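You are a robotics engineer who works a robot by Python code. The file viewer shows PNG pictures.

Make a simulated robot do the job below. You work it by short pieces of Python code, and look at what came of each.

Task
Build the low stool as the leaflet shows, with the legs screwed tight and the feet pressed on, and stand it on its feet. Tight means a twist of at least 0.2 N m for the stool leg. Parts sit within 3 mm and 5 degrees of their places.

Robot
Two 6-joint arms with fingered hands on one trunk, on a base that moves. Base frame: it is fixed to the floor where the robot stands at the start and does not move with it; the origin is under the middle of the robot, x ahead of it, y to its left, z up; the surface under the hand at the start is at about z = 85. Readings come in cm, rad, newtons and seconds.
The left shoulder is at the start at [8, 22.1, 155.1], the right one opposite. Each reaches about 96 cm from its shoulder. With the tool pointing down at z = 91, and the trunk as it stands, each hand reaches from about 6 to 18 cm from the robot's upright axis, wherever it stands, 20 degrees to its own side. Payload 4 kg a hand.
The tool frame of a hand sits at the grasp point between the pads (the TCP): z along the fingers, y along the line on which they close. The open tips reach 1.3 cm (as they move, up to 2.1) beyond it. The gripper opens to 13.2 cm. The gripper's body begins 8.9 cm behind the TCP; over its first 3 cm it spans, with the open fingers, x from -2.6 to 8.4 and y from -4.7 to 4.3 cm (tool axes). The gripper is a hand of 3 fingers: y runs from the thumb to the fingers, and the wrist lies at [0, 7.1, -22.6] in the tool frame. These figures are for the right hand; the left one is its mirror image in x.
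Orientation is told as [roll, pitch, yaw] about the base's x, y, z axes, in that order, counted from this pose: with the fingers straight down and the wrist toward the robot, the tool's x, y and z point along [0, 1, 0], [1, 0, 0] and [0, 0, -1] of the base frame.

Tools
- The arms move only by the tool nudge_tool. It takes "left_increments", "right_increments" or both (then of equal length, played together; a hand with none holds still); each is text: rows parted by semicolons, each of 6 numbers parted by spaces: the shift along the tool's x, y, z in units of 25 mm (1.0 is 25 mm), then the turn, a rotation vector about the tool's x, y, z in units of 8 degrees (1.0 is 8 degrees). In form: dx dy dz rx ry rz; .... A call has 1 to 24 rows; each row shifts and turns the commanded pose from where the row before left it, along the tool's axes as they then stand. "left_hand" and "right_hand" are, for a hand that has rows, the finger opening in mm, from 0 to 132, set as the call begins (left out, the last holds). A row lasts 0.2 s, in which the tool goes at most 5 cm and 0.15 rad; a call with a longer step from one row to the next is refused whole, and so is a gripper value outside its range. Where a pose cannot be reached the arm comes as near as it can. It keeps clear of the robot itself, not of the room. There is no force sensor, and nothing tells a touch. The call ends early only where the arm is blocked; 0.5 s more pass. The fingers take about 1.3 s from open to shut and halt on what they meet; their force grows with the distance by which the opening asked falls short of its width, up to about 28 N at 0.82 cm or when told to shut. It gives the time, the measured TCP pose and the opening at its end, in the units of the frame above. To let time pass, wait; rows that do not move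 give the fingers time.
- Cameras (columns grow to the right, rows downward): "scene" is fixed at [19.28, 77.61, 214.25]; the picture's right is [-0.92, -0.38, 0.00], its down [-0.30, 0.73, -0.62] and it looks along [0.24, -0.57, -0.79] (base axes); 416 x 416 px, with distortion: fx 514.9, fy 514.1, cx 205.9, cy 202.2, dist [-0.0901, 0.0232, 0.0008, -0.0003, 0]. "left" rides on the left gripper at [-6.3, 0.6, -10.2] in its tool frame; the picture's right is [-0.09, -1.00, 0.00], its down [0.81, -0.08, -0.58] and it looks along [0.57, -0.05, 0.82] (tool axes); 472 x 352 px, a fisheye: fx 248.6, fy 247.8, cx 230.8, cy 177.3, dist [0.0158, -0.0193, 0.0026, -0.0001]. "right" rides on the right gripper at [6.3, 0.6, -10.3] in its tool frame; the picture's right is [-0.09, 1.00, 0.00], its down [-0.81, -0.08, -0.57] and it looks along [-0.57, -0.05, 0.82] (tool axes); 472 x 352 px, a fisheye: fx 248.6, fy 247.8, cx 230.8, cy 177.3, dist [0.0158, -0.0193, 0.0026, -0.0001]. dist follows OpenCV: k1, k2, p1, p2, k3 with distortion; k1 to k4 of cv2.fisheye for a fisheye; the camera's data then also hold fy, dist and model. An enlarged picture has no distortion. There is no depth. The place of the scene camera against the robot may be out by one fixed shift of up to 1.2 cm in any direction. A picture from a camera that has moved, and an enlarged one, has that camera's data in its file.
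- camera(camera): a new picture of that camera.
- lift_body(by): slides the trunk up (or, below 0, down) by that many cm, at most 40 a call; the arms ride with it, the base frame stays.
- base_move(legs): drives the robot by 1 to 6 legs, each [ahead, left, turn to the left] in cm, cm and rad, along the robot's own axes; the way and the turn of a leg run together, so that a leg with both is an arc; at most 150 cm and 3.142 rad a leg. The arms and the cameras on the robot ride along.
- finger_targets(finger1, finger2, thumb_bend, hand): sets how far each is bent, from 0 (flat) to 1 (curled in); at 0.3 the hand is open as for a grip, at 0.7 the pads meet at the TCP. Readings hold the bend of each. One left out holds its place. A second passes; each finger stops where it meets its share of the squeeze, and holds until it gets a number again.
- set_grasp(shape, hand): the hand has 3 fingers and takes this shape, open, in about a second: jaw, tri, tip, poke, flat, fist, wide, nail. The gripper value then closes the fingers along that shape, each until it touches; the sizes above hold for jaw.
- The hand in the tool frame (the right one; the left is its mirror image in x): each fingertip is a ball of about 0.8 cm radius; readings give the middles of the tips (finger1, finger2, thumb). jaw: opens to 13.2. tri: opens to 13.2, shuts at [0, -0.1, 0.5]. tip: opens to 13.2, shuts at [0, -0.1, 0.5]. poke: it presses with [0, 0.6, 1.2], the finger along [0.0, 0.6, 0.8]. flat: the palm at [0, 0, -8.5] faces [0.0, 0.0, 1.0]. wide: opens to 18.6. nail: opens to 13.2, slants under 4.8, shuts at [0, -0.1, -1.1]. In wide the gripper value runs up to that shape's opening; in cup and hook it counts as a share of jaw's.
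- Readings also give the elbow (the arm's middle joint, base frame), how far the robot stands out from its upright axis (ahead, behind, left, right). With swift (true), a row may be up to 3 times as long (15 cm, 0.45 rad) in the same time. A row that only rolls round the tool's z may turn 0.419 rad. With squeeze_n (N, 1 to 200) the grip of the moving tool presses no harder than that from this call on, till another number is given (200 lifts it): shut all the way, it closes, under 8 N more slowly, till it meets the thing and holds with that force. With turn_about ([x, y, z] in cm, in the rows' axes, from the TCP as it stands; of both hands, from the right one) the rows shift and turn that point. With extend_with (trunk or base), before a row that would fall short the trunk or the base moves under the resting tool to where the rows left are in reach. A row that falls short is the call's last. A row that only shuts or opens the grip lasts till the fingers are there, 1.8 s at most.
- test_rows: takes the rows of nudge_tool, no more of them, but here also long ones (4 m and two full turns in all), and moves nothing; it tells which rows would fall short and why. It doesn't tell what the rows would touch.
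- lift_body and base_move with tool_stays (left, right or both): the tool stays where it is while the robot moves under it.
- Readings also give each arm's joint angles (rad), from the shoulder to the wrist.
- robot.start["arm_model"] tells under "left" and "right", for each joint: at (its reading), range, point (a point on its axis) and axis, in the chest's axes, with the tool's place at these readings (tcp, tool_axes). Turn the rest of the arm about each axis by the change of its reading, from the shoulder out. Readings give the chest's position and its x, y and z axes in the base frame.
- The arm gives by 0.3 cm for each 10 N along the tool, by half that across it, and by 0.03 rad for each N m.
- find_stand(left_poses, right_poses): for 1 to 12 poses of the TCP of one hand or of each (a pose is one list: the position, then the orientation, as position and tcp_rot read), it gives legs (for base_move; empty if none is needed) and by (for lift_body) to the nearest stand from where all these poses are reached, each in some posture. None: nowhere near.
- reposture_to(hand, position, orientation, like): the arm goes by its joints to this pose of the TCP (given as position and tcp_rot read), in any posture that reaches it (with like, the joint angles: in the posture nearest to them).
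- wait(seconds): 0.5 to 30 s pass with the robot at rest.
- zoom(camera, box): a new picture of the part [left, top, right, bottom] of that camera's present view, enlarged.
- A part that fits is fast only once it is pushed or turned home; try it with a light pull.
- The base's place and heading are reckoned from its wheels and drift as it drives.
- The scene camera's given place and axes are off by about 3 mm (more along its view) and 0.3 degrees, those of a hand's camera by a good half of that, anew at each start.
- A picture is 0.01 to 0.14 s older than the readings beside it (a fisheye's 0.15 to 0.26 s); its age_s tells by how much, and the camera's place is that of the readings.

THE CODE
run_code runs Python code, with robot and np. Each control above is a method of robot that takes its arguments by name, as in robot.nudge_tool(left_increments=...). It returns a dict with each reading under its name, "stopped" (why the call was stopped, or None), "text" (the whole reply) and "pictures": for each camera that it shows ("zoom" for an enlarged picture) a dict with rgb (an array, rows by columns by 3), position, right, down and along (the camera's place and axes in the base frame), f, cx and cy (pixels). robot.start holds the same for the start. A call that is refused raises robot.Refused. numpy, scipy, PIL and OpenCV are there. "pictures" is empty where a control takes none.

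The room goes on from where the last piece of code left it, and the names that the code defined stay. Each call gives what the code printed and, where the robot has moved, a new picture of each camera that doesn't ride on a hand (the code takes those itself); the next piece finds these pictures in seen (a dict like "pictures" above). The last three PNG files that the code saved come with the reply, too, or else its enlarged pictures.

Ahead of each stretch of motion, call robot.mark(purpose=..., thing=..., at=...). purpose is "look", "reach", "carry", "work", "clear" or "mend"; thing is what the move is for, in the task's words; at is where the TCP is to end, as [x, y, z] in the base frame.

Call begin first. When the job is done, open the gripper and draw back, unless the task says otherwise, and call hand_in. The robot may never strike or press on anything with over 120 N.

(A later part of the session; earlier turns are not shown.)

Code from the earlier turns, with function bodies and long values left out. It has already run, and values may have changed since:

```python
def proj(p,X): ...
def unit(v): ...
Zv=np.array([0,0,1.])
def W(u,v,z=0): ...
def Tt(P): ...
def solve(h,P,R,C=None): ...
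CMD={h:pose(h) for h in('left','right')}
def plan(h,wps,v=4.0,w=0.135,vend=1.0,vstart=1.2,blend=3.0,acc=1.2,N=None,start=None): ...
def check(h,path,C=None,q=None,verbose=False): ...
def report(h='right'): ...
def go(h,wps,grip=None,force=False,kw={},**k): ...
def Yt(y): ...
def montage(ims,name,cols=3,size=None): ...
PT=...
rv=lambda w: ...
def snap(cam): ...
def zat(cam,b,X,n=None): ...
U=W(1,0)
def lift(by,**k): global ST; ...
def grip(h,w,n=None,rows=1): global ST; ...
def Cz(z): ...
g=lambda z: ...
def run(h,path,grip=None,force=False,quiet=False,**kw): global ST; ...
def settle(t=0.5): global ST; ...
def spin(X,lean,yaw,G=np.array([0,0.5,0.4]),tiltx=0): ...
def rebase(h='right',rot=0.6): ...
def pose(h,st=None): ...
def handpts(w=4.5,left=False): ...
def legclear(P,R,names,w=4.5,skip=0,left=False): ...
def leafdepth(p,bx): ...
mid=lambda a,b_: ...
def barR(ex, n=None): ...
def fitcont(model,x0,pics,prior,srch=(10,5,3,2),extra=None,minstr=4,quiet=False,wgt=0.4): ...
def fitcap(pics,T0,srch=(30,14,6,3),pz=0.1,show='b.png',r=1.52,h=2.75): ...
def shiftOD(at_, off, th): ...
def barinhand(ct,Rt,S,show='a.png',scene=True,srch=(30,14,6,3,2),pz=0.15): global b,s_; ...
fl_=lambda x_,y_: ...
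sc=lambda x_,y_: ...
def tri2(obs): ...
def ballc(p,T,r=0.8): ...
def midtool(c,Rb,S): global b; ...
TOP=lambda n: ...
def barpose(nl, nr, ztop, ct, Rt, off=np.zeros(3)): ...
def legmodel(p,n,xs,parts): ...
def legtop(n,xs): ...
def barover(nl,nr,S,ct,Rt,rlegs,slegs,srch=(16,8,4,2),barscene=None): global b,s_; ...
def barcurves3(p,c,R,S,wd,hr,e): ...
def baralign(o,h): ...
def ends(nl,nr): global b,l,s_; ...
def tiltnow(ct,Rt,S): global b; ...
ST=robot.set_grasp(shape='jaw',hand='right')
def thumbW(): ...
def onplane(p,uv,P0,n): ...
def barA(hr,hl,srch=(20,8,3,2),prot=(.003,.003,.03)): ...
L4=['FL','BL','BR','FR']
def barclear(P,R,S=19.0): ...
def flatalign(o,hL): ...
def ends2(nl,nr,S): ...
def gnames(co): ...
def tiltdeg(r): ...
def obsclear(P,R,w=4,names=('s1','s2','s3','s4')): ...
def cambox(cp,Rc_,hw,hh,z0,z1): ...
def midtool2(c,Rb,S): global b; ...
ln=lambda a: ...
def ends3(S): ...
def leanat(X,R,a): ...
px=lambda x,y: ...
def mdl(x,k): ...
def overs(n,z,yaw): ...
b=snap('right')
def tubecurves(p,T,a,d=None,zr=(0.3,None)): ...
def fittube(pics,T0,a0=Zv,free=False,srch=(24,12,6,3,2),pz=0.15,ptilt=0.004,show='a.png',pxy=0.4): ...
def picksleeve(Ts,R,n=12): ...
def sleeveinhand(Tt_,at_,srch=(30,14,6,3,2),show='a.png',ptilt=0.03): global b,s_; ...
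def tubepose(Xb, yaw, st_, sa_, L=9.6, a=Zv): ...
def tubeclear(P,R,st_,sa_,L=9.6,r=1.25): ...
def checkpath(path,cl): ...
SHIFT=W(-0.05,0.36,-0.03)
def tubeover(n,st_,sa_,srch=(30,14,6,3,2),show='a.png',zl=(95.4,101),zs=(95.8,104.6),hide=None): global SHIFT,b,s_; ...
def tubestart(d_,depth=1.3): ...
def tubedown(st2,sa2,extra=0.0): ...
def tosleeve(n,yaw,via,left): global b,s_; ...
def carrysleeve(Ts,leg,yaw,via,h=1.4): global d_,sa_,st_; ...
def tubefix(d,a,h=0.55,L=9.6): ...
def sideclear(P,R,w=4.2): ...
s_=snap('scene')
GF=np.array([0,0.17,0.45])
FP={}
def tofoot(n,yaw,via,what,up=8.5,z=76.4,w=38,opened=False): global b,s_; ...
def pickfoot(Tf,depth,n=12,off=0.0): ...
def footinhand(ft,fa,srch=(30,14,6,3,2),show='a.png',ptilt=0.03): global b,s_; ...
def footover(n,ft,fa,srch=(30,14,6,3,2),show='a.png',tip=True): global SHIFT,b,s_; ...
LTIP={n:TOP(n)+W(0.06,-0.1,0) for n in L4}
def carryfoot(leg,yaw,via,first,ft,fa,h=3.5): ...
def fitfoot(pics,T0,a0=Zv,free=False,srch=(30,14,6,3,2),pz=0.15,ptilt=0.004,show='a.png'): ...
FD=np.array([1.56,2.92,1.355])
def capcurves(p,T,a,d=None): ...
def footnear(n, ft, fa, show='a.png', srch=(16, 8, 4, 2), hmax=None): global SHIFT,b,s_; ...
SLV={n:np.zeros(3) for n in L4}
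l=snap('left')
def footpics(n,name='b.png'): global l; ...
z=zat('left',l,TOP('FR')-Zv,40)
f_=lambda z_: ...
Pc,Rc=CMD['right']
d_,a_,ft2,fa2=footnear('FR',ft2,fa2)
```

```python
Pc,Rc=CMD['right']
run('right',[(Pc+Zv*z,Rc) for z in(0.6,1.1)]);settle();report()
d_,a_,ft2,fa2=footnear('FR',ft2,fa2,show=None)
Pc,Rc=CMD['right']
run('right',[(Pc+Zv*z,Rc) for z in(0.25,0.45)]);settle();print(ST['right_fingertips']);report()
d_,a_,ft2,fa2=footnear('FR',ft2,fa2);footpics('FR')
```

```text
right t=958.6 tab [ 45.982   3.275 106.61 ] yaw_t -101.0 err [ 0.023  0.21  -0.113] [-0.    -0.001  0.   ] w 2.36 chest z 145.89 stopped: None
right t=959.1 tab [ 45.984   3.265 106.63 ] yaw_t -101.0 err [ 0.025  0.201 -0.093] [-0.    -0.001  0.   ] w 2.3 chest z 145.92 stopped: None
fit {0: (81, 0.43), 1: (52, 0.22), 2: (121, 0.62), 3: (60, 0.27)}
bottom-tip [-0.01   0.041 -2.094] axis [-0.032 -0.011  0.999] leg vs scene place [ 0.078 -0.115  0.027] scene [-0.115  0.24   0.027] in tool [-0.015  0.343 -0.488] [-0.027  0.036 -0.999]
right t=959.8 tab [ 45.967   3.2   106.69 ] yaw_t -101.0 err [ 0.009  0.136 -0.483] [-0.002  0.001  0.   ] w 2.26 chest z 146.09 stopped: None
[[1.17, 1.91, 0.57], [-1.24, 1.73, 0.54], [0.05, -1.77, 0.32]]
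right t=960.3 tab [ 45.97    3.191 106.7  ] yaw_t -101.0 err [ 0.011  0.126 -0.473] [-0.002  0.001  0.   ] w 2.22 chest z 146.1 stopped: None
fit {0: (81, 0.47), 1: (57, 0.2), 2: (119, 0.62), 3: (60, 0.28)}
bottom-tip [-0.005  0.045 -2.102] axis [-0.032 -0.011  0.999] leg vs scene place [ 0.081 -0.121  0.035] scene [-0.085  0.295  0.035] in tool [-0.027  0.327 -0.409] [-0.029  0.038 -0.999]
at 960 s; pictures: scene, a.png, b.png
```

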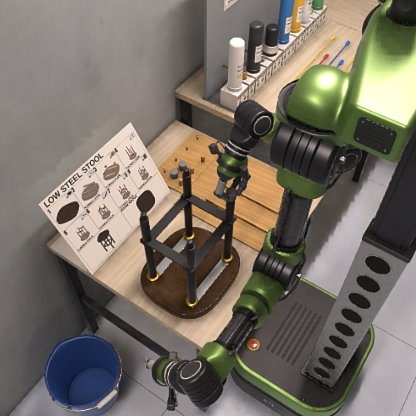

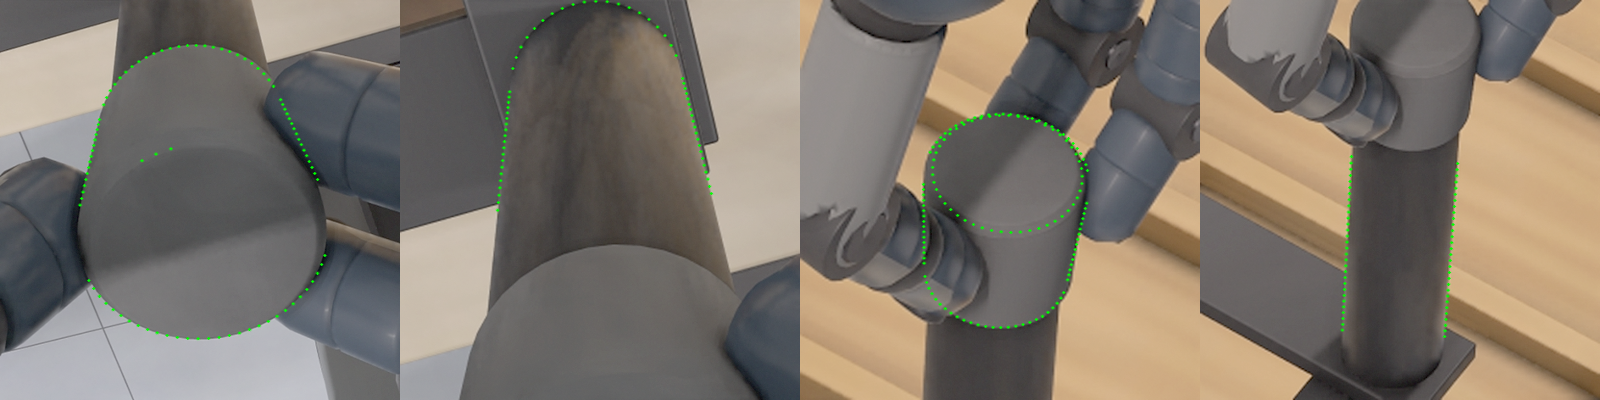

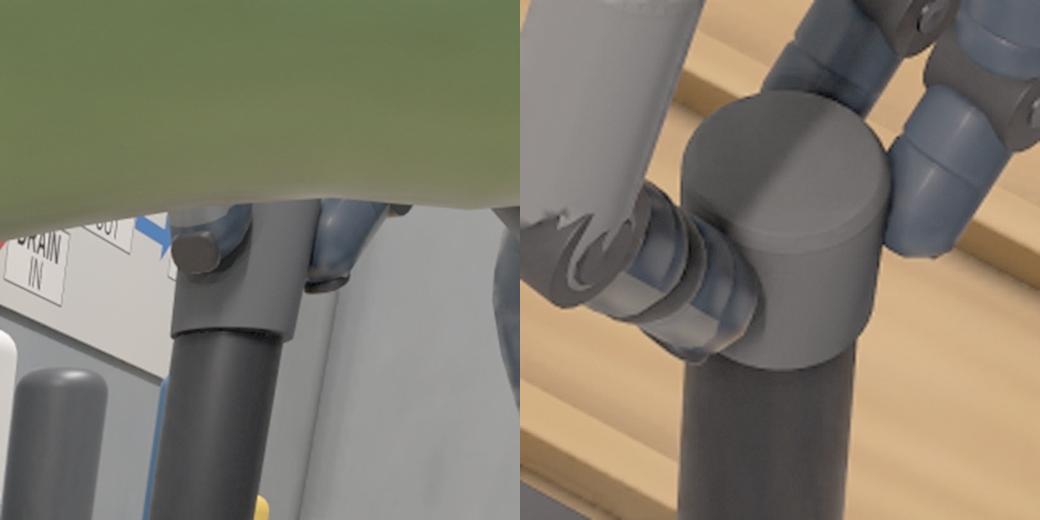

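```python
def sideclear(P,R,w=3.8):
    hp_=handpts(w);hp_[-2:,3]=[4.5,5.5];hp_[-5:-3,3]=[1.2,1.5];hp_[-4,:3]=[7.0,0.6,-11];Xw=Tt(P+hp_[:,:3]@R.T);r=hp_[:,3]
    slab=np.hypot(np.maximum(Xw[:,1]+42.4,0),np.maximum(np.maximum(Xw[:,2]-85,82-Xw[:,2]),0))-r
    fil=np.hypot(Xw[:,0]-76.8,Xw[:,1]+49.3)-3.2-r
    box=np.linalg.norm(np.c_[np.maximum(np.abs(Xw[:,0]-76.85)-3.65,0),np.maximum(Xw[:,1]+45.7,0),np.maximum(Xw[:,2]-92.4,0)],axis=1)-r
    return np.round([slab.min(),fil.min(),box.min()],1)
for y,le in((-112,0),(-120,0),(-120,-6),(-128,-6),(-120,-10)):
    print(y,le,[sideclear(*spin(np.r_[FP['f2'][:2],z],le,y,G=GF)) for z in(72.4,76.4,79,83)],solve('right',*spin(np.r_[FP['f2'][:2],72.3],le,y,G=GF))[1].round(2))
```

```text
-112 0 [array([1.5, 1.2, 0.2]), array([0.9, 1.2, 3.1]), array([0.5, 1.2, 4.2]), array([1. , 1.2, 4.2])] 0.72
-120 0 [array([0.6, 2.2, 1.1]), array([1. , 2.2, 3.6]), array([0.6, 2.2, 3.9]), array([1.1, 2.2, 4.3])] 0.78
-120 -6 [array([1.7, 2.8, 1.9]), array([1.2, 2.8, 4.5]), array([1.1, 2.8, 4.8]), array([1.3, 2.8, 4.8])] 0.78
-128 -6 [array([0.8, 3.4, 2.5]), array([1.3, 3.4, 4.1]), array([1.2, 3.4, 4.1]), array([1.5, 3.4, 4.5])] 0.81
-120 -10 [array([2.4, 3.5, 2.9]), array([1.4, 3.5, 5. ]), array([1.4, 3.5, 5. ]), array([1.5, 3.5, 5. ])] 0.76
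at 960 s; pictures: none, as the robot has not moved
```

```python
def tofoot(n,yaw,via,lean=0,up=4.5,z=76.4,w=40,tiltx=0,ap=(-1.5,2,6)):
    global b,s_
    Pc,Rc=CMD['right'];Pc=Pc-Zv*0.3;robot.mark(purpose='clear',thing='foot',at=(Pc+Zv*up).tolist())
    Ph,Rh=spin(np.r_[FP[n][:2],z]-SHIFT*[.7,.7,0],lean,yaw,G=GF,tiltx=tiltx)
    wps=[(Pc+Zv*up,Rc)]+via+[(Ph+W(*ap),Rh),(Ph,Rh)]
    path=plan('right',wps,v=4.3,vstart=1.0,vend=0.8,blend=3,start=(Pc,Rc))
    cl=[min(legclear(p-Zv*0.8,r,L4,w=4.2).values()) for p,r in path];m=check('right',path)[:2];sc=np.min([sideclear(p,r) for p,r in path],0);print(cl,m,sc)
    assert min(cl[2:])>0.7 and m[0]>0.02 and sc.min()>0.8
    run('right',[(Pc,Rc)],quiet=True);grip('right',44)
    run('right',path[:3],quiet=True);robot.mark(purpose='reach',thing='foot',at=(Ph-Zv*4).tolist());run('right',path[3:],grip=w);settle();print(ST['right_fingertips'])
    b=snap('right');s_=snap('scene');T0=np.r_[FP[n][:2],73.6]-SHIFT*[1,1,0]
    return fitfoot([zat('right',b,T0-Zv,80),zat('scene',s_,T0-Zv,22)],T0,srch=(40,20,8,3,2))[0]
Tf=tofoot('f2',-121,[(W(50,-7,110),Yt(-106)),(W(64,-25,95),Yt(-117))],lean=-6)
P,R=pose('right');l=snap('left');montage([g(zat('scene',s_,P+Zv*8,110)),g(b),g(zat('scene',s_,TOP('FR'),30))],'b.png',size=520,cols=3)
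```

```text
[1.2, 2.5, 2.8, 5.5, 8.5, 10.1, 11.2, 13.3, 16.0, 19.0, 22.0, 24.8, 27.0, 29.5, 31.8, 33.3, 34.2, 34.3] (0.167, 0.16) [1.  2.7 4.4]
right t=961.9 tab [ 46.084   3.185 106.66 ] yaw_t -101.0 err [ 0.125  0.12  -0.213] [ 0.002 -0.001  0.   ] w 4.49 chest z 146.03 stopped: None
[[1.19, 3.03, 0.56], [-1.23, 3.01, 0.46], [-0.08, -3.12, 0.35]] [0.57, 0.57, 0.56]
right t=966.8 tab [ 72.111 -36.366  76.67 ] yaw_t -120.9 err [ 0.058  0.044 -0.16 ] [ 0.002 -0.001  0.001] w 4.05 chest z 146.16 stopped: None
[[1.16, 2.77, 0.48], [-1.21, 2.86, 0.52], [-0.03, -2.86, 0.44]]
fit {0: (79, 0.73), 1: (132, 0.54)}
foot top [ 71.858 -36.533  73.713] axis [-0.001 -0.     1.   ] dims [1.56  2.92  1.355] scene shift [-0.185  0.458  0.011]
at 967 s; pictures: scene, a.png, b.png
```

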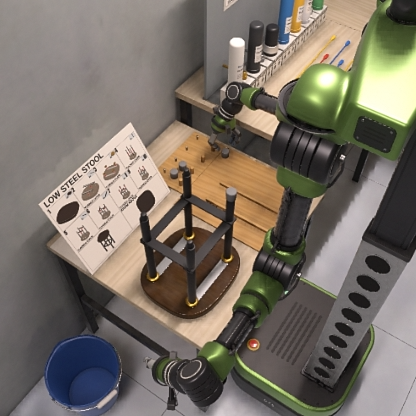

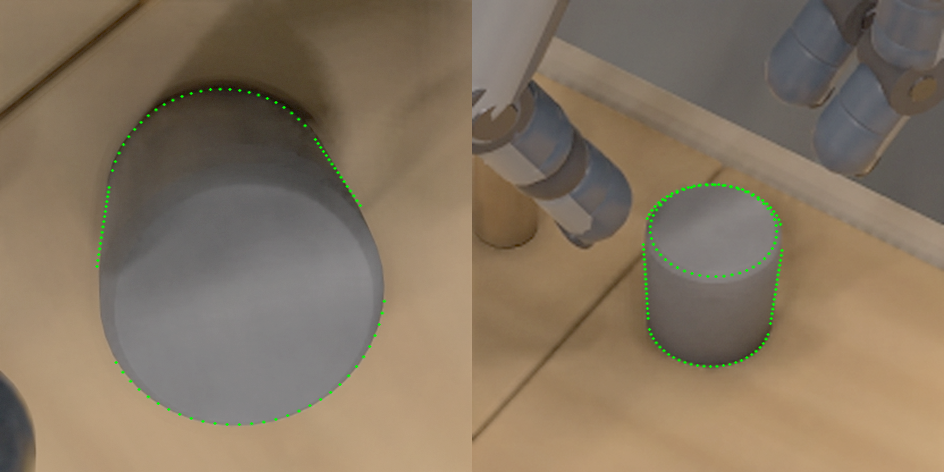

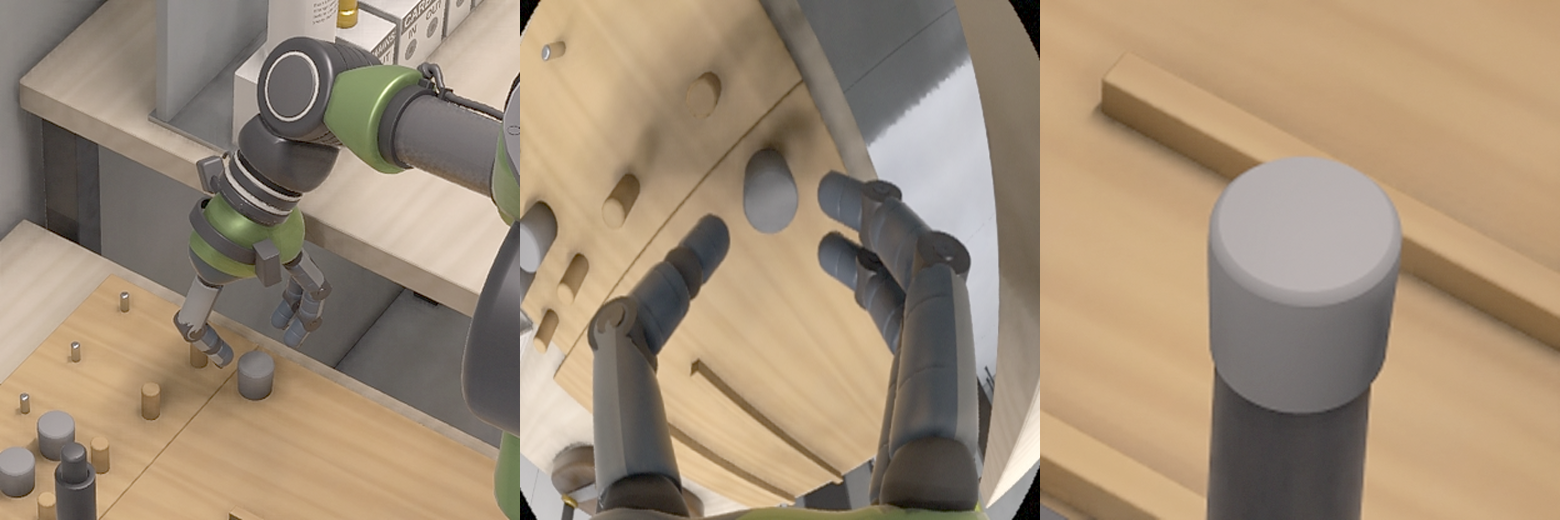

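```python
Pg=pickfoot(Tf,1.05,off=0.08);Rc=CMD['right'][1]
robot.mark(purpose='carry',thing='foot',at=np.r_[PT['BR'][:2],106.6].tolist())
go('right',[(Pg+Zv*1.2,Rc),(Pg+W(-0.5,1.5,4),Rc)],v=1.3,vstart=0.5,vend=0.8,acc=0.4,blend=1);settle();print(ST['right_fingertips'])
P,R=pose('right');ft_,fa_=footinhand(np.array([0,0.25,-0.6]),unit(R.T@Zv+np.array([0,0,-1.])),ptilt=0.05)
```

```text
[[1.16, 2.77, 0.48], [-1.21, 2.86, 0.52], [-0.03, -2.86, 0.44]]
right t=970.7 tab [ 72.085 -36.341  73.01 ] yaw_t -120.9 err [ 0.11  -0.048 -0.152] [ 0.002 -0.001  0.001] w 2.36 chest z 146.16 stopped: None
[[1.13, 2.0, 0.46], [-1.12, 2.05, 0.54], [0.04, -1.82, 0.21]] [0.63, 0.63, 0.64]
right t=972.1 tab [ 71.587 -34.823  76.97 ] yaw_t -120.9 err [ 0.112 -0.03  -0.192] [ 0.002 -0.001  0.001] w 2.36 chest z 146.16 stopped: None
[[1.13, 2.0, 0.46], [-1.12, 2.05, 0.54], [0.04, -1.82, 0.21]]
fit {0: (79, 0.46), 1: (119, 0.7)}
foot top [ 71.171 -35.098  77.556] axis [-0.026  0.021  0.999] dims [1.56  2.92  1.355] scene shift [-0.038  0.33   0.039]
in tool [-0.208  0.517 -0.566] [-0.033  0.097 -0.995]
at 973 s; pictures: scene, a.png
```

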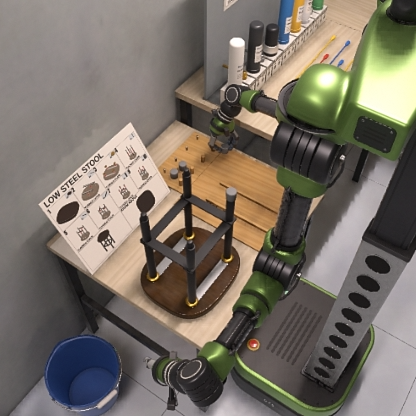

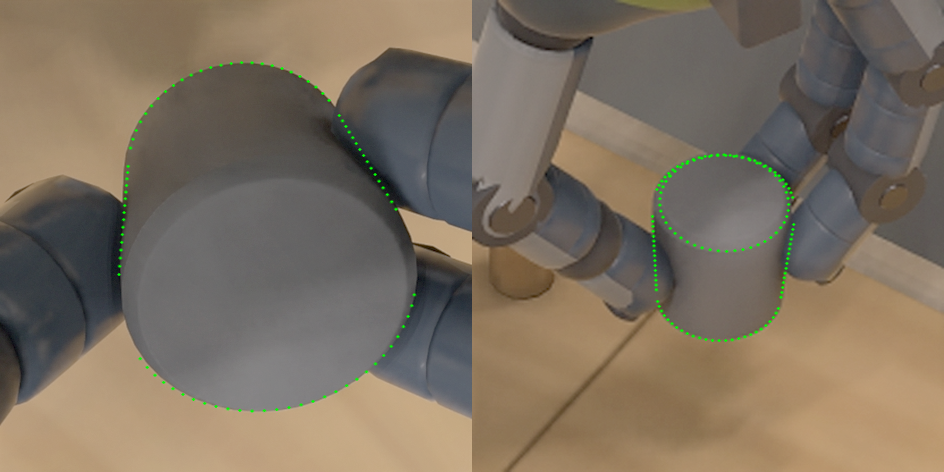

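```python
def carryfoot(leg,yaw,via,first,ft,fa,h=3.4):
    Pc,Rc=CMD['right'];Pv,Rv=tubepose(LTIP[leg]+Zv*h-SHIFT*[1,1,0],yaw,ft,fa,L=FD[1])
    ap=unit((Pv-via[-1][0])*[1,1,0])
    wps=[(Pc+first,Rc)]+via+[(Pv-ap*3.5-Zv*0.3,Rv),(Pv,Rv)]
    path=plan('right',wps,v=4.2,vstart=0.8,vend=0.7,acc=0.8,blend=3.5)
    c_,m=checkpath(path,lambda p,r:tubeclear(p-Zv*0.8,r,ft,fa,L=2.9,r=1.5));sc=np.min([sideclear(p,r) for p,r in path],0);print(sc);assert c_.min()>1.5 and m>0.02 and sc.min()>0.8
    run('right',path);settle();print(ST['right_fingertips'])
SHIFT=W(-0.05,0.27,0)
carryfoot('BR',-107,[(W(65,-12,106),Yt(-113)@ln(-0.06))],W(-1,3,6),ft_,fa_)
ft_,fa_=footinhand(ft_,fa_,show=None)
d_,a_,ft_,fa_=footover('BR',ft_,fa_)
```

```text
clear [3.9 2.3] (0.163, 0.12) 17
[3.  4.8 6.8]
right t=976.7 tab [ 61.531   3.246 111.82 ] yaw_t -107.2 err [ 0.287  0.201 -0.18 ] [ 0.001  0.002 -0.006] w 2.42 chest z 146.04 stopped: None
[[1.2, 1.81, 0.44], [-1.29, 1.94, 0.46], [0.04, -1.82, 0.21]]
fit {0: (82, 0.56), 1: (112, 0.92)}
foot top [ 61.243   2.939 112.474] axis [-0.014  0.002  1.   ] dims [1.56  2.92  1.355] scene shift [-0.101  0.22   0.01 ]
in tool [-0.191  0.466 -0.605] [-0.049  0.099 -0.994]
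fit {0: (84, 0.57), 1: (114, 0.3), 2: (113, 0.9), 3: (132, 0.38)}
bottom-tip [0.283 0.221 3.287] axis [-0.006  0.001  1.   ] leg vs scene place [ 0.032 -0.066  0.02 ] scene [-0.165  0.255  0.022] sleeve [ 0.001 -0.047  0.045] in tool [-0.153  0.464 -0.637] [-0.041  0.098 -0.994]
at 977 s; pictures: scene, a.png
```

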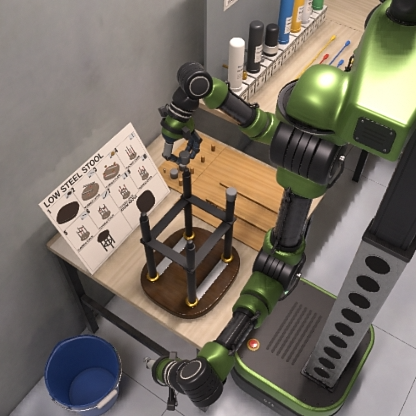

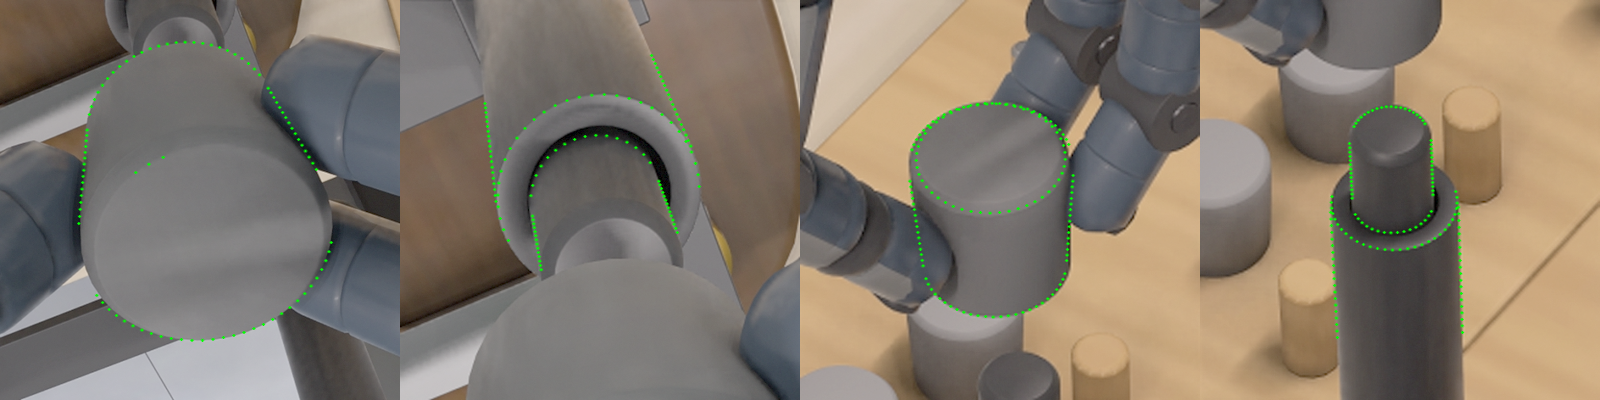

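```python
SLV['BR']=W(0,-0.04,0)
def footapproach(n):
    global d_,a_,ft_,fa_
    Pc,Rc=CMD['right'];dd=d_*[0.85,0.85,1]
    go('right',[(Pc-dd*[1,1,0]-Zv*1.0,Rc),(Pc-dd+Zv*0.5,Rc)],v=0.9,vstart=0.6,vend=0.3,acc=0.4,blend=0.4);settle()
    d_,a_,ft_,fa_=footnear(n,ft_,fa_)
def footstart(n):
    global d_,a_,ft2,fa2
    Pc,Rc=CMD['right'];P1=Pc-d_*[0.8,0.8,0];h=d_[2]
    run('right',[(P1-Zv*z,Rc) for z in(h*0.3,h*0.7,h+0.1,h+0.4,h+0.75)]);settle();print(ST['right_fingertips'])
    d_,a_,ft2,fa2=footnear(n,ft_,fa_,show='b.png')
footapproach('BR')
if np.linalg.norm(d_[:2])<0.18: footstart('BR')
```

```text
right t=978.5 tab [ 61.265   3.013 109.11 ] yaw_t -107.2 err [ 0.262  0.156 -0.103] [ 0.001  0.002 -0.006] w 2.33 chest z 146.04 stopped: None
fit {0: (83, 0.45), 1: (59, 0.3), 2: (111, 0.78), 3: (60, 0.28)}
bottom-tip [0.01  0.031 0.56 ] axis [-0.     0.002  1.   ] leg vs scene place [ 0.08  -0.109  0.031] scene [-0.131  0.26   0.031] in tool [-0.144  0.43  -0.627] [-0.036  0.095 -0.995]
right t=980.8 tab [ 61.071   3.104 107.74 ] yaw_t -107.2 err [ 0.076  0.272 -0.163] [ 0.001  0.002 -0.006] w 2.33 chest z 146.04 stopped: None
[[1.14, 1.92, 0.41], [-1.29, 1.94, 0.46], [0.01, -1.93, 0.42]]
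fit {0: (86, 0.51), 1: (58, 0.41), 2: (114, 0.83), 3: (60, 0.31)}
bottom-tip [-0.019 -0.028 -0.776] axis [-0.003 -0.002  1.   ] leg vs scene place [ 0.072 -0.098  0.059] scene [-0.014  0.132  0.059] in tool [-0.13   0.42  -0.643] [-0.037  0.097 -0.995]
at 981 s; pictures: scene, a.png, b.png
```

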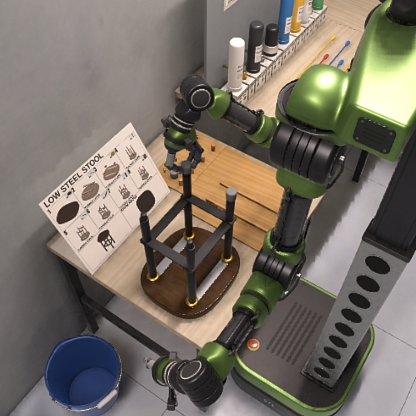

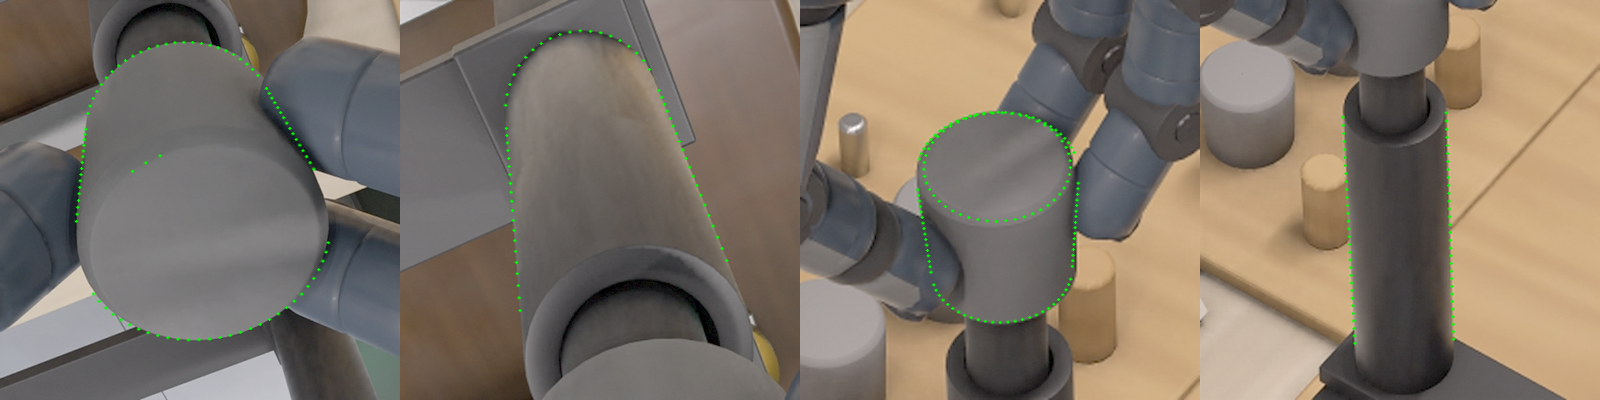

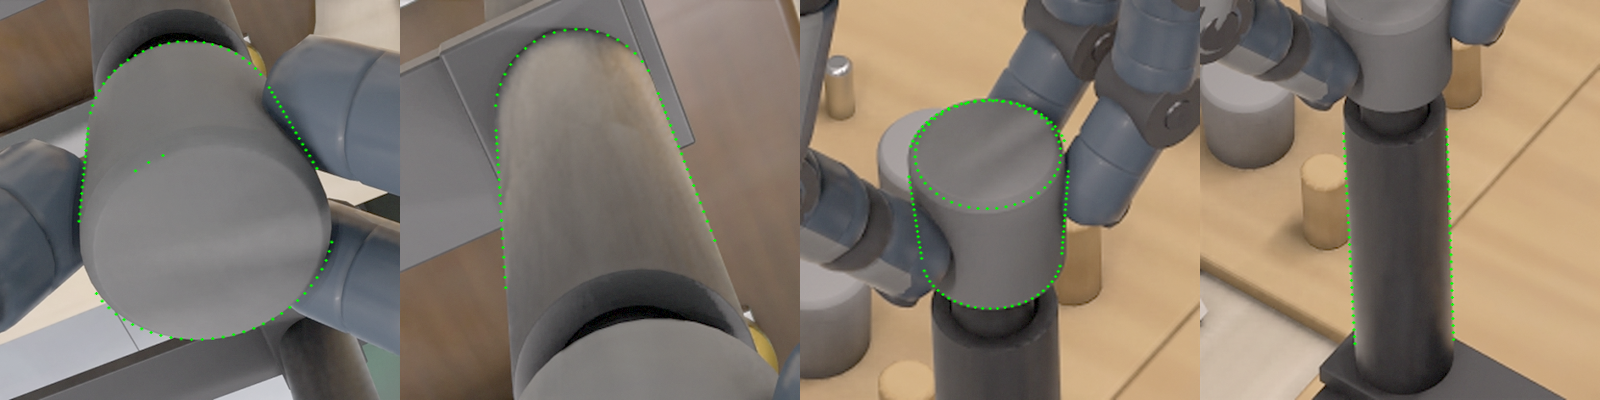

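```python
def footpress(n):
    global d_,a_,ft2,fa2
    rest=2.11+d_[2];robot.mark(purpose='work',thing='foot: press it on',at=(CMD['right'][0]-Zv*rest).tolist())
    grip('right',0,24);Pc,Rc=CMD['right'];tot=rest+1.25;e0=(pose('right')[0]-Pc)[2]
    run('right',[(Pc-Zv*tot*f,Rc) for f in(0.12,0.27,0.42,0.57,0.72,0.87,1,1)],quiet=True);settle();report();print('push N ~%.0f'%(((pose('right')[0]-CMD['right'][0])[2]-e0)/0.03))
    d_,a_,ft2,fa2=footnear(n,ft2,fa2);d1=d_[2]
    if d1>-1.95: print('not home');return
    Pc,Rc=CMD['right'];up=(pose('right')[0]-Pc)[2]-e0+0.2+0.33
    run('right',[(Pc+Zv*up*f,Rc) for f in(0.4,0.75,0.9,1)],quiet=True);settle();report();print('pull N ~%.0f'%(-((pose('right')[0]-CMD['right'][0])[2]-e0)/0.03))
    d_,a_,ft2,fa2=footnear(n,ft2,fa2,show=None);print('moved by pull %.2f'%(d_[2]-d1));footpics(n)
footpress('BR')
```

```text
right t=982.1 tab [ 61.08    3.065 107.75 ] yaw_t -107.2 err [ 0.084  0.233 -0.153] [ 0.001  0.002 -0.006] w 2.29 chest z 146.04 stopped: None
[[1.12, 1.85, 0.39], [-1.2, 1.67, 0.33], [-0.05, -1.8, 0.38]] [0.64, 0.65, 0.64]
right t=984.4 tab [ 61.137   3.036 106.25 ] yaw_t -107.3 err [0.142 0.204 0.931] [ 0.004 -0.006 -0.006] w 2.49 chest z 145.89 stopped: None
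push N ~36
fit {0: (81, 0.88), 1: (39, 0.35), 2: (107, 0.68), 3: (60, 0.32)}
bottom-tip [ 0.116 -0.114 -2.097] axis [-0.028 -0.007  1.   ] leg vs scene place [-0.061  0.072  0.043] scene [-0.106  0.339  0.043] in tool [-0.129  0.537 -0.822] [-0.053  0.106 -0.993]
right t=985.9 tab [ 61.071   3.104 106.46 ] yaw_t -107.2 err [ 0.076  0.272 -0.473] [-0.001  0.    -0.005] w 2.32 chest z 146.01 stopped: None
pull N ~11
fit {0: (82, 0.51), 1: (58, 0.21), 2: (112, 0.75), 3: (60, 0.27)}
bottom-tip [ 0.026  0.024 -2.029] axis [-0.029 -0.009  1.   ] leg vs scene place [-0.004 -0.015  0.05 ] scene [-0.117  0.287  0.05 ] in tool [-0.099  0.489 -0.682] [-0.058  0.116 -0.992]
moved by pull 0.07
at 986 s; pictures: scene, a.png, b.png
```

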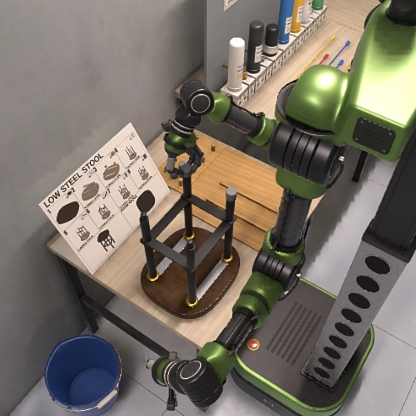

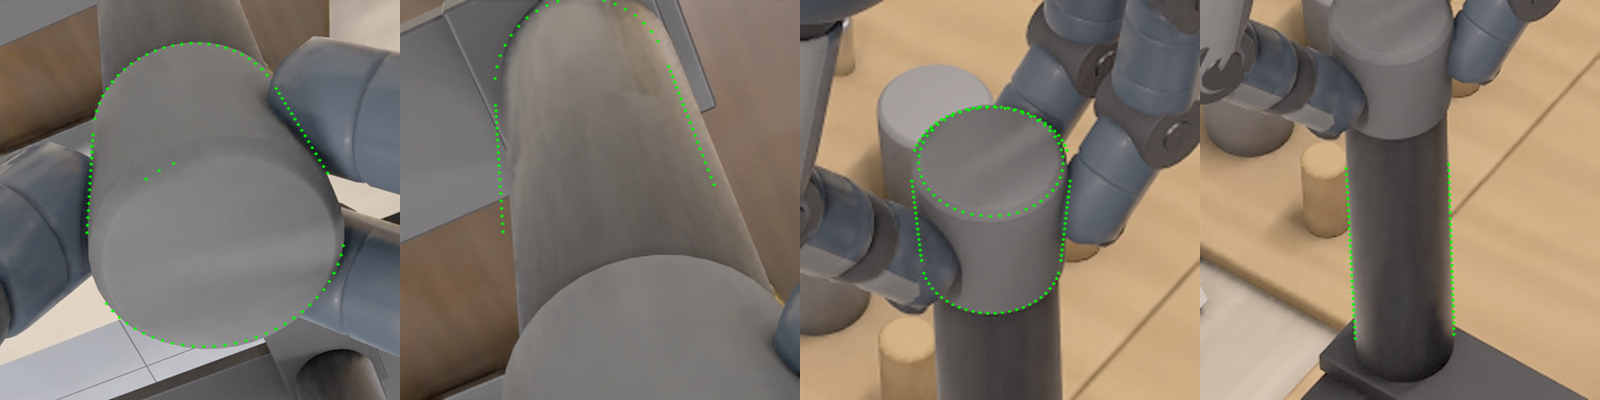

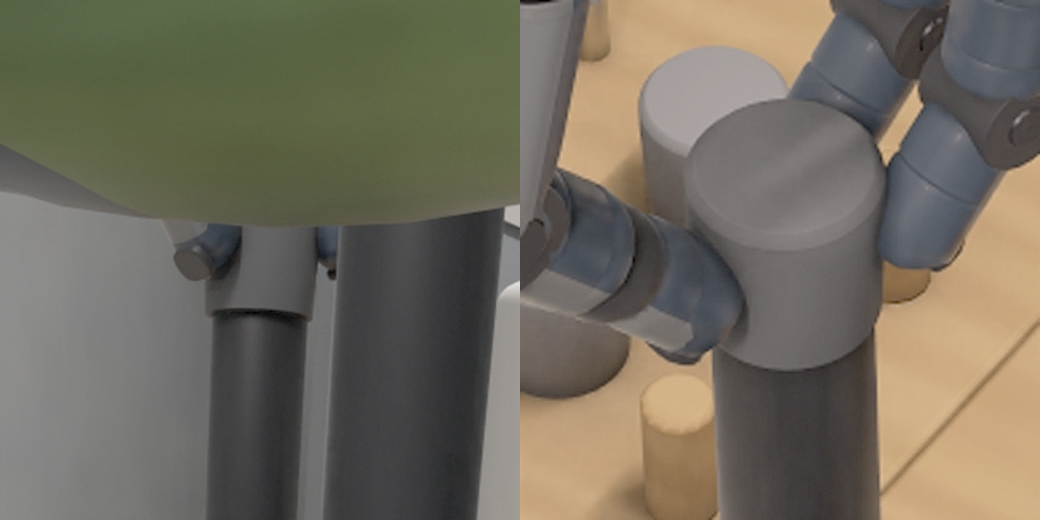

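```python
for cz in(143,141,139,137):
    C=Cz(cz)
    print(cz,'f4',[float(solve('right',*spin(W(81.6,-17.4,72.7),0,y,G=GF),C)[1].round(2)) for y in(-160,-155,-150)],solve('right',*spin(W(81.6,-17.4,72.7),0,-155,G=GF),C)[0].round(2),
     'f3',[float(solve('right',*spin(W(81.3,-22.2,72.7),0,y,G=GF),C)[1].round(2)) for y in(-125,-115,-105)],
     'FL',[float(solve('right',np.r_[PT['FL'][:2],112],Yt(y),C)[1].round(2)) for y in(-90,-82,-75)],'BL',[float(solve('right',np.r_[PT['BL'][:2],112],Yt(y),C)[1].round(2)) for y in(-95,-88,-80)],
     'via',[float(solve('right',W(68,0,111),Yt(y),C)[1].round(2)) for y in(-110,-100)])
```

```text
143 f4 [0.15, 0.34, 0.52] [-0.21  0.56  0.    0.57  0.34 -0.48  2.66] f3 [0.39, -0.14, -0.06] FL [0.19, 0.3, 0.27] BL [0.34, 0.41, 0.37] via [0.24, 0.19]
141 f4 [0.11, 0.28, 0.44] [-0.21  0.51  0.    0.74  0.28 -0.58  2.73] f3 [0.61, 0.5, 0.27] FL [0.17, 0.26, 0.23] BL [0.32, 0.37, 0.33] via [0.2, 0.15]
139 f4 [0.08, 0.24, 0.38] [-0.21  0.47  0.    0.86  0.25 -0.67  2.77] f3 [0.76, 0.67, 0.56] FL [0.16, 0.22, 0.19] BL [0.31, 0.34, 0.3] via [0.16, 0.11]
137 f4 [0.06, 0.21, 0.35] [-0.21  0.45  0.    0.97  0.23 -0.74  2.79] f3 [0.87, 0.8, 0.71] FL [0.15, 0.18, 0.15] BL [0.29, 0.31, 0.27] via [0.12, 0.08]
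at 986 s; pictures: none, as the robot has not moved
```

```python
FP['f4']=W(81.6,-17.4,73.6);FP['f3']=W(81.3,-22.2,73.6)
Pc,Rc=CMD['right'];Pc=Pc-Zv*0.3;robot.mark(purpose='clear',thing='foot',at=(Pc+Zv*4.5).tolist())
Ph,Rh=spin(np.r_[FP['f4'][:2],81.6]-SHIFT*[.7,.7,0],0,-154,G=GF)
wps=[(Pc+Zv*4.5,Rc),(W(69,-7,108),Yt(-118)),(Ph+W(-2,0,7),Rh),(Ph,Rh)]
path=plan('right',wps,v=4.3,vstart=1.0,vend=0.8,blend=3,start=(Pc,Rc))
cl=[min(legclear(p-Zv*0.8,r,L4,w=4.2).values()) for p,r in path];m=check('right',path)[:2];print(cl,m)
assert min(cl[2:])>0.7 and m[0]>0.02
run('right',[(Pc,Rc)],quiet=True);grip('right',44)
run('right',path[:3],quiet=True);robot.mark(purpose='reach',thing='foot',at=(Ph-Zv*9).tolist());run('right',path[3:],grip=37)
lift(-5.0,tool_stays='left');rebase('left');settle();report();print(ST['right_fingertips'])
b=snap('right');s_=snap('scene');T0=FP['f4']-SHIFT*[1,1,0]
Tf=fitfoot([zat('right',b,T0-Zv,80),zat('scene',s_,T0-Zv,22)],T0,srch=(40,20,8,3,2))[0]
P,R=pose('right');montage([g(zat('scene',s_,P-Zv*2,60)),g(b)],'b.png',size=600,cols=2)
```

```text
[1.1, 2.2, 3.0, 6.1, 9.8, 12.9, 15.0, 16.9, 18.8, 20.5, 21.2, 21.5, 21.9, 22.0] (0.179, 0.15)
right t=987.4 tab [ 61.069   2.929 106.58 ] yaw_t -107.3 err [ 0.073  0.097 -0.053] [-0.    -0.002 -0.006] w 4.46 chest z 146.21 stopped: None
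[[1.24, 2.96, 0.52], [-1.15, 2.97, 0.44], [-0.01, -3.09, 0.38]] [0.57, 0.57, 0.56]
right t=992.3 tab [ 82.056 -17.396  81.93 ] yaw_t -154.0 err [ 0.221  0.131 -0.12 ] [ 0.002 -0.001 -0.001] w 3.76 chest z 145.99 stopped: None
right t=993.7 tab [ 81.939 -17.329  77.09 ] yaw_t -154.0 err [0.104 0.197 0.04 ] [ 0.002 -0.001 -0.001] w 3.76 chest z 141.14 stopped: None
right t=994.2 tab [ 81.939 -17.329  77.05 ] yaw_t -154.0 err [0.104 0.197 0.   ] [ 0.002 -0.001 -0.001] w 3.76 chest z 141.16 stopped: None
[[1.12, 2.57, 0.51], [-1.26, 2.67, 0.52], [0.04, -2.7, 0.42]]
fit {0: (87, 0.49), 1: (123, 0.42)}
foot top [ 81.732 -17.13   73.69 ] axis [0. 0. 1.] dims [1.56  2.92  1.355] scene shift [-0.176  0.28   0.049]
at 994 s; pictures: scene, a.png, b.png
```

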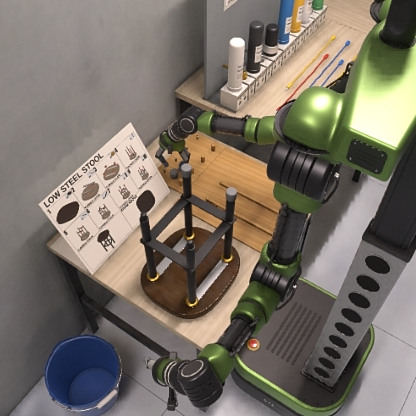

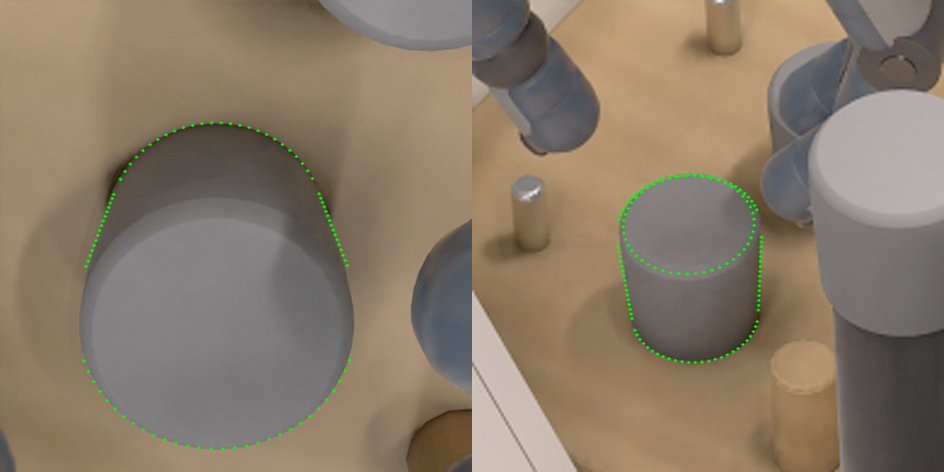

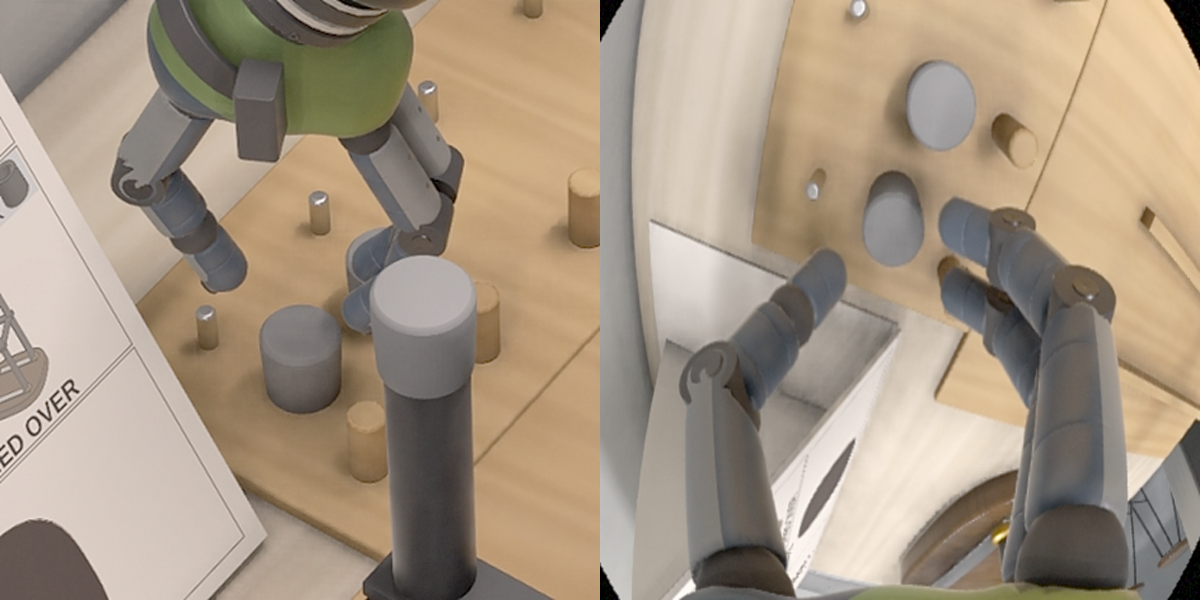

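```python
T0=FP['f3']-SHIFT*[1,1,0]+W(0,0.3,0.1)
Tf3=fitfoot([zat('right',b,T0-Zv,80)],T0,srch=(60,30,12,4,2),pz=0.03)[0]
P,R=pose('right');Pg=Tf-Zv*0.85-R@GF
obs={'f3':(Tf3,1.56),'peg1':(W(77.35,-15.35,73.8),0.78),'peg2':(W(77.35,-22.3,73.8),0.78),'pin':(W(85.8,-16.8,72.5),0.36)}
fp=[(x_,2.62,0.5,0.88) for x_ in(-1.2,1.2)]+[(x_,3.4,-0.1,0.9) for x_ in(-1.2,1.2)]+[(x_,4.3,-0.8,1.05) for x_ in(-1.2,1.2)]+[(0,-2.7,0.42,0.9),(0,-3.4,-0.8,0.95)]
for k_,(X,r_) in obs.items():
    print(k_,(R.T@(X-Pg)).round(1),min(np.hypot(max(np.linalg.norm((Pg+R@np.array(f[:3])-X)[:2])-r_,0),max((Pg+R@np.array(f[:3]))[2]-X[2],0))-f[3] for f in fp).round(2))
```

```text
fit {0: (88, 0.3)}
foot top [ 81.398 -21.993  73.705] axis [-0.001  0.001  1.   ] dims [1.56  2.92  1.355] scene shift [-0.117  0.287  0.05 ]
f3 [ 4.2  2.6 -0.4] 0.59
peg1 [-3.5  3.3 -0.5] 0.64
peg2 [ 2.7  6.4 -0.5] 0.77
pin [ 1.5 -3.6  0.8] 0.54
at 994 s; pictures: a.png
```

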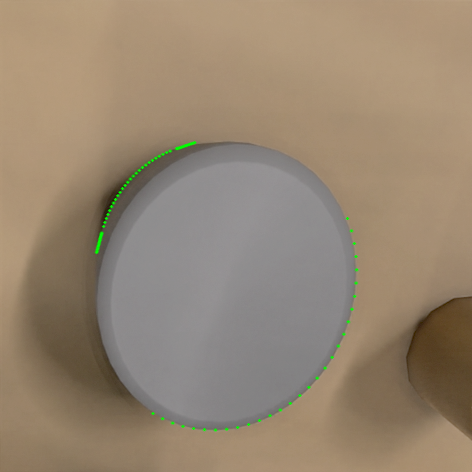

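```python
FP['f3']=Tf3+SHIFT*[1,1,0]
Pg=pickfoot(Tf,0.85,off=0.05);Rc=CMD['right'][1]
robot.mark(purpose='carry',thing='foot',at=np.r_[PT['FL'][:2],106.7].tolist())
assert 2.0<ST['right_width']<2.8
ft_,fa_=footinhand(np.array([-0.05,0.33,-0.4]),np.array([0,0.01,-1.]))
carryfoot('FL',-83,[(W(70,-9,101),Yt(-122)),(W(54,2,111.5),Yt(-100))],W(0,0,7),ft_,fa_)
ft_,fa_=footinhand(ft_,fa_,show=None)
d_,a_,ft_,fa_=footover('FL',ft_,fa_,show='b.png')
```

```text
[[1.12, 2.57, 0.51], [-1.26, 2.67, 0.52], [0.04, -2.7, 0.42]]
right t=997.2 tab [ 82.162 -16.994  73.26 ] yaw_t -154.0 err [ 0.285  0.138 -0.03 ] [ 0.002 -0.001 -0.001] w 2.38 chest z 141.16 stopped: None
[[1.17, 1.79, 0.54], [-1.23, 1.84, 0.51], [0.02, -1.88, 0.3]] [0.64, 0.64, 0.62]
fit {0: (79, 0.59), 1: (115, 0.41)}
foot top [ 81.877 -17.037  73.845] axis [-0.039  0.008  0.999] dims [1.56  2.92  1.355] scene shift [-0.311  0.29   0.034]
in tool [-0.086  0.275 -0.585] [-0.025  0.029 -0.999]
clear [1.6 2.4] (0.08, 0.16) 22
[17.2 20.4 20.4]
right t=1002.2 tab [ 46.486  22.298 111.91 ] yaw_t -83.1 err [ 0.16   0.196 -0.115] [ 0.001 -0.    -0.002] w 2.28 chest z 141.32 stopped: None
[[1.21, 1.71, 0.5], [-1.15, 1.83, 0.48], [0.02, -1.88, 0.3]]
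fit {0: (75, 0.28), 1: (113, 0.46)}
foot top [ 46.44   22.026 112.533] axis [-0.008 -0.02   1.   ] dims [1.56  2.92  1.355] scene shift [-0.136  0.38   0.042]
in tool [-0.102  0.292 -0.603] [-0.036  0.046 -0.998]
fit {0: (71, 0.33), 1: (114, 0.34), 2: (112, 0.66), 3: (124, 0.45)}
bottom-tip [0.205 0.31  3.276] axis [-0.009 -0.025  1.   ] leg vs scene place [ 0.036 -0.061  0.05 ] scene [-0.083  0.377  0.053] sleeve [-0.064  0.027  0.006] in tool [-0.135  0.29  -0.562] [-0.038  0.051 -0.998]
at 1003 s; pictures: scene, a.png, b.png
```

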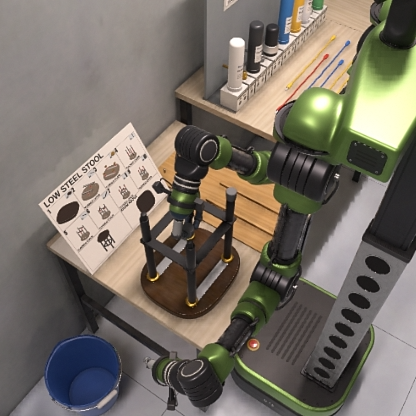

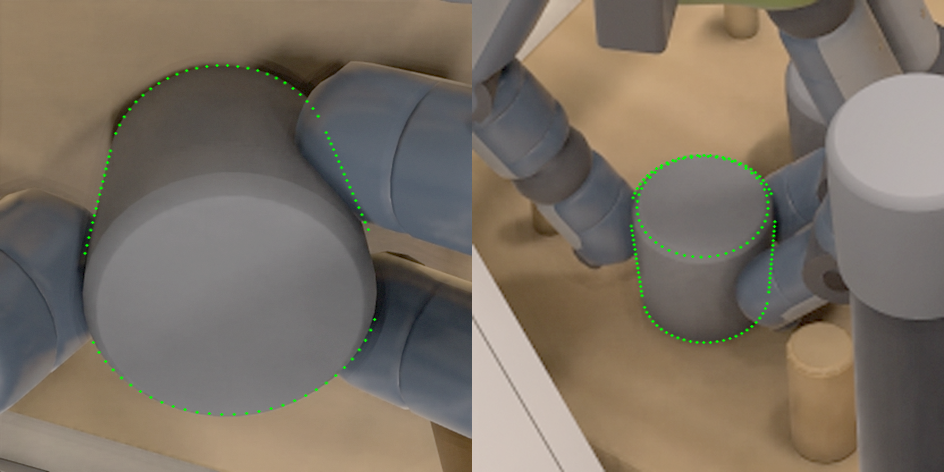

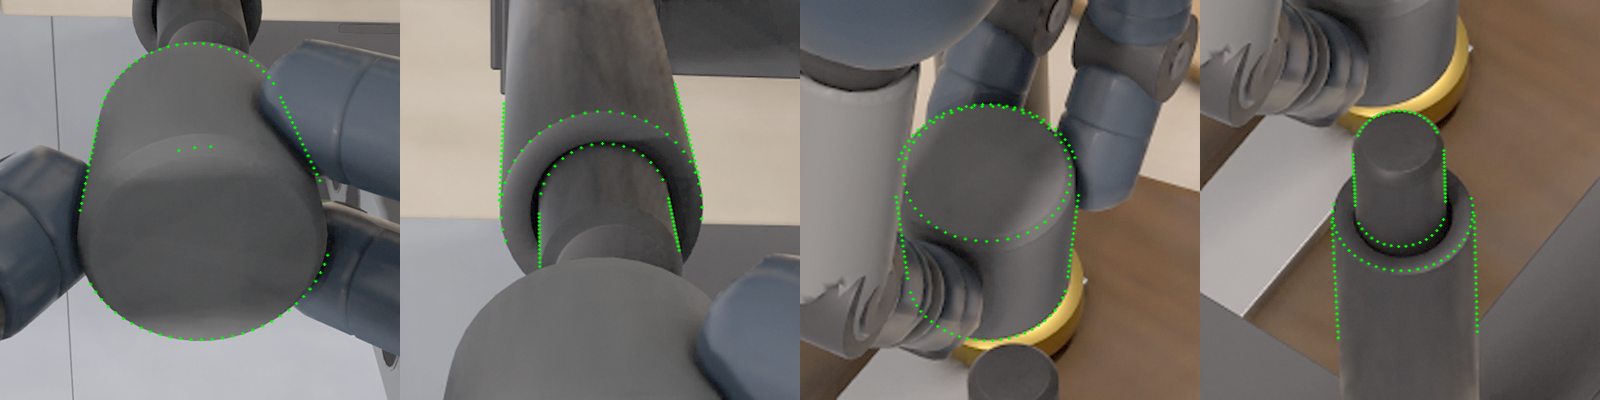

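```python
SLV['FL']=W(-0.05,0.02,0)
def footapproach(n):
    global d_,a_,ft_,fa_
    Pc,Rc=CMD['right'];dd=d_*[0.85,0.85,1];Xb=Pc+Rc@(ft_-fa_*FD[1]);w=np.cross(a_,Zv);D=rv(w*0.9) if np.linalg.norm(w)>0.018 else np.eye(3);P2=Xb+D@(Pc-Xb);R2=D@Rc
    go('right',[(P2-dd*[1,1,0]-Zv*1.0,R2),(P2-dd+Zv*0.5,R2)],v=0.9,vstart=0.6,vend=0.3,acc=0.4,blend=0.4);settle()
    d_,a_,ft_,fa_=footnear(n,ft_,fa_)
footapproach('FL')
if np.linalg.norm(d_[:2])<0.18: footstart('FL')
```

```text
right t=1004.1 tab [ 46.373  22.017 109.14 ] yaw_t -83.1 err [ 0.204  0.126 -0.102] [ 0.001 -0.001 -0.003] w 2.29 chest z 141.32 stopped: None
fit {0: (70, 0.32), 1: (60, 0.2), 2: (118, 0.69), 3: (60, 0.37)}
bottom-tip [ 0.009 -0.03   0.477] axis [ 0.006 -0.003  1.   ] leg vs scene place [ 0.005 -0.04   0.055] scene [-0.113  0.396  0.055] in tool [-0.141  0.284 -0.539] [-0.03   0.052 -0.998]
right t=1006.0 tab [ 46.46   22.231 108.03 ] yaw_t -83.1 err [0.297 0.316 0.015] [ 0.001 -0.001 -0.003] w 2.29 chest z 141.32 stopped: None
[[1.21, 1.71, 0.5], [-1.15, 1.83, 0.48], [0.02, -1.88, 0.3]]
fit {0: (73, 0.26), 1: (60, 0.23), 2: (115, 0.69), 3: (60, 0.37)}
bottom-tip [ 0.058  0.041 -0.647] axis [0.009 0.001 1.   ] leg vs scene place [-0.019 -0.01   0.059] scene [-0.187  0.29   0.059] in tool [-0.15   0.276 -0.535] [-0.026  0.049 -0.998]
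at 1007 s; pictures: scene, a.png, b.png
```

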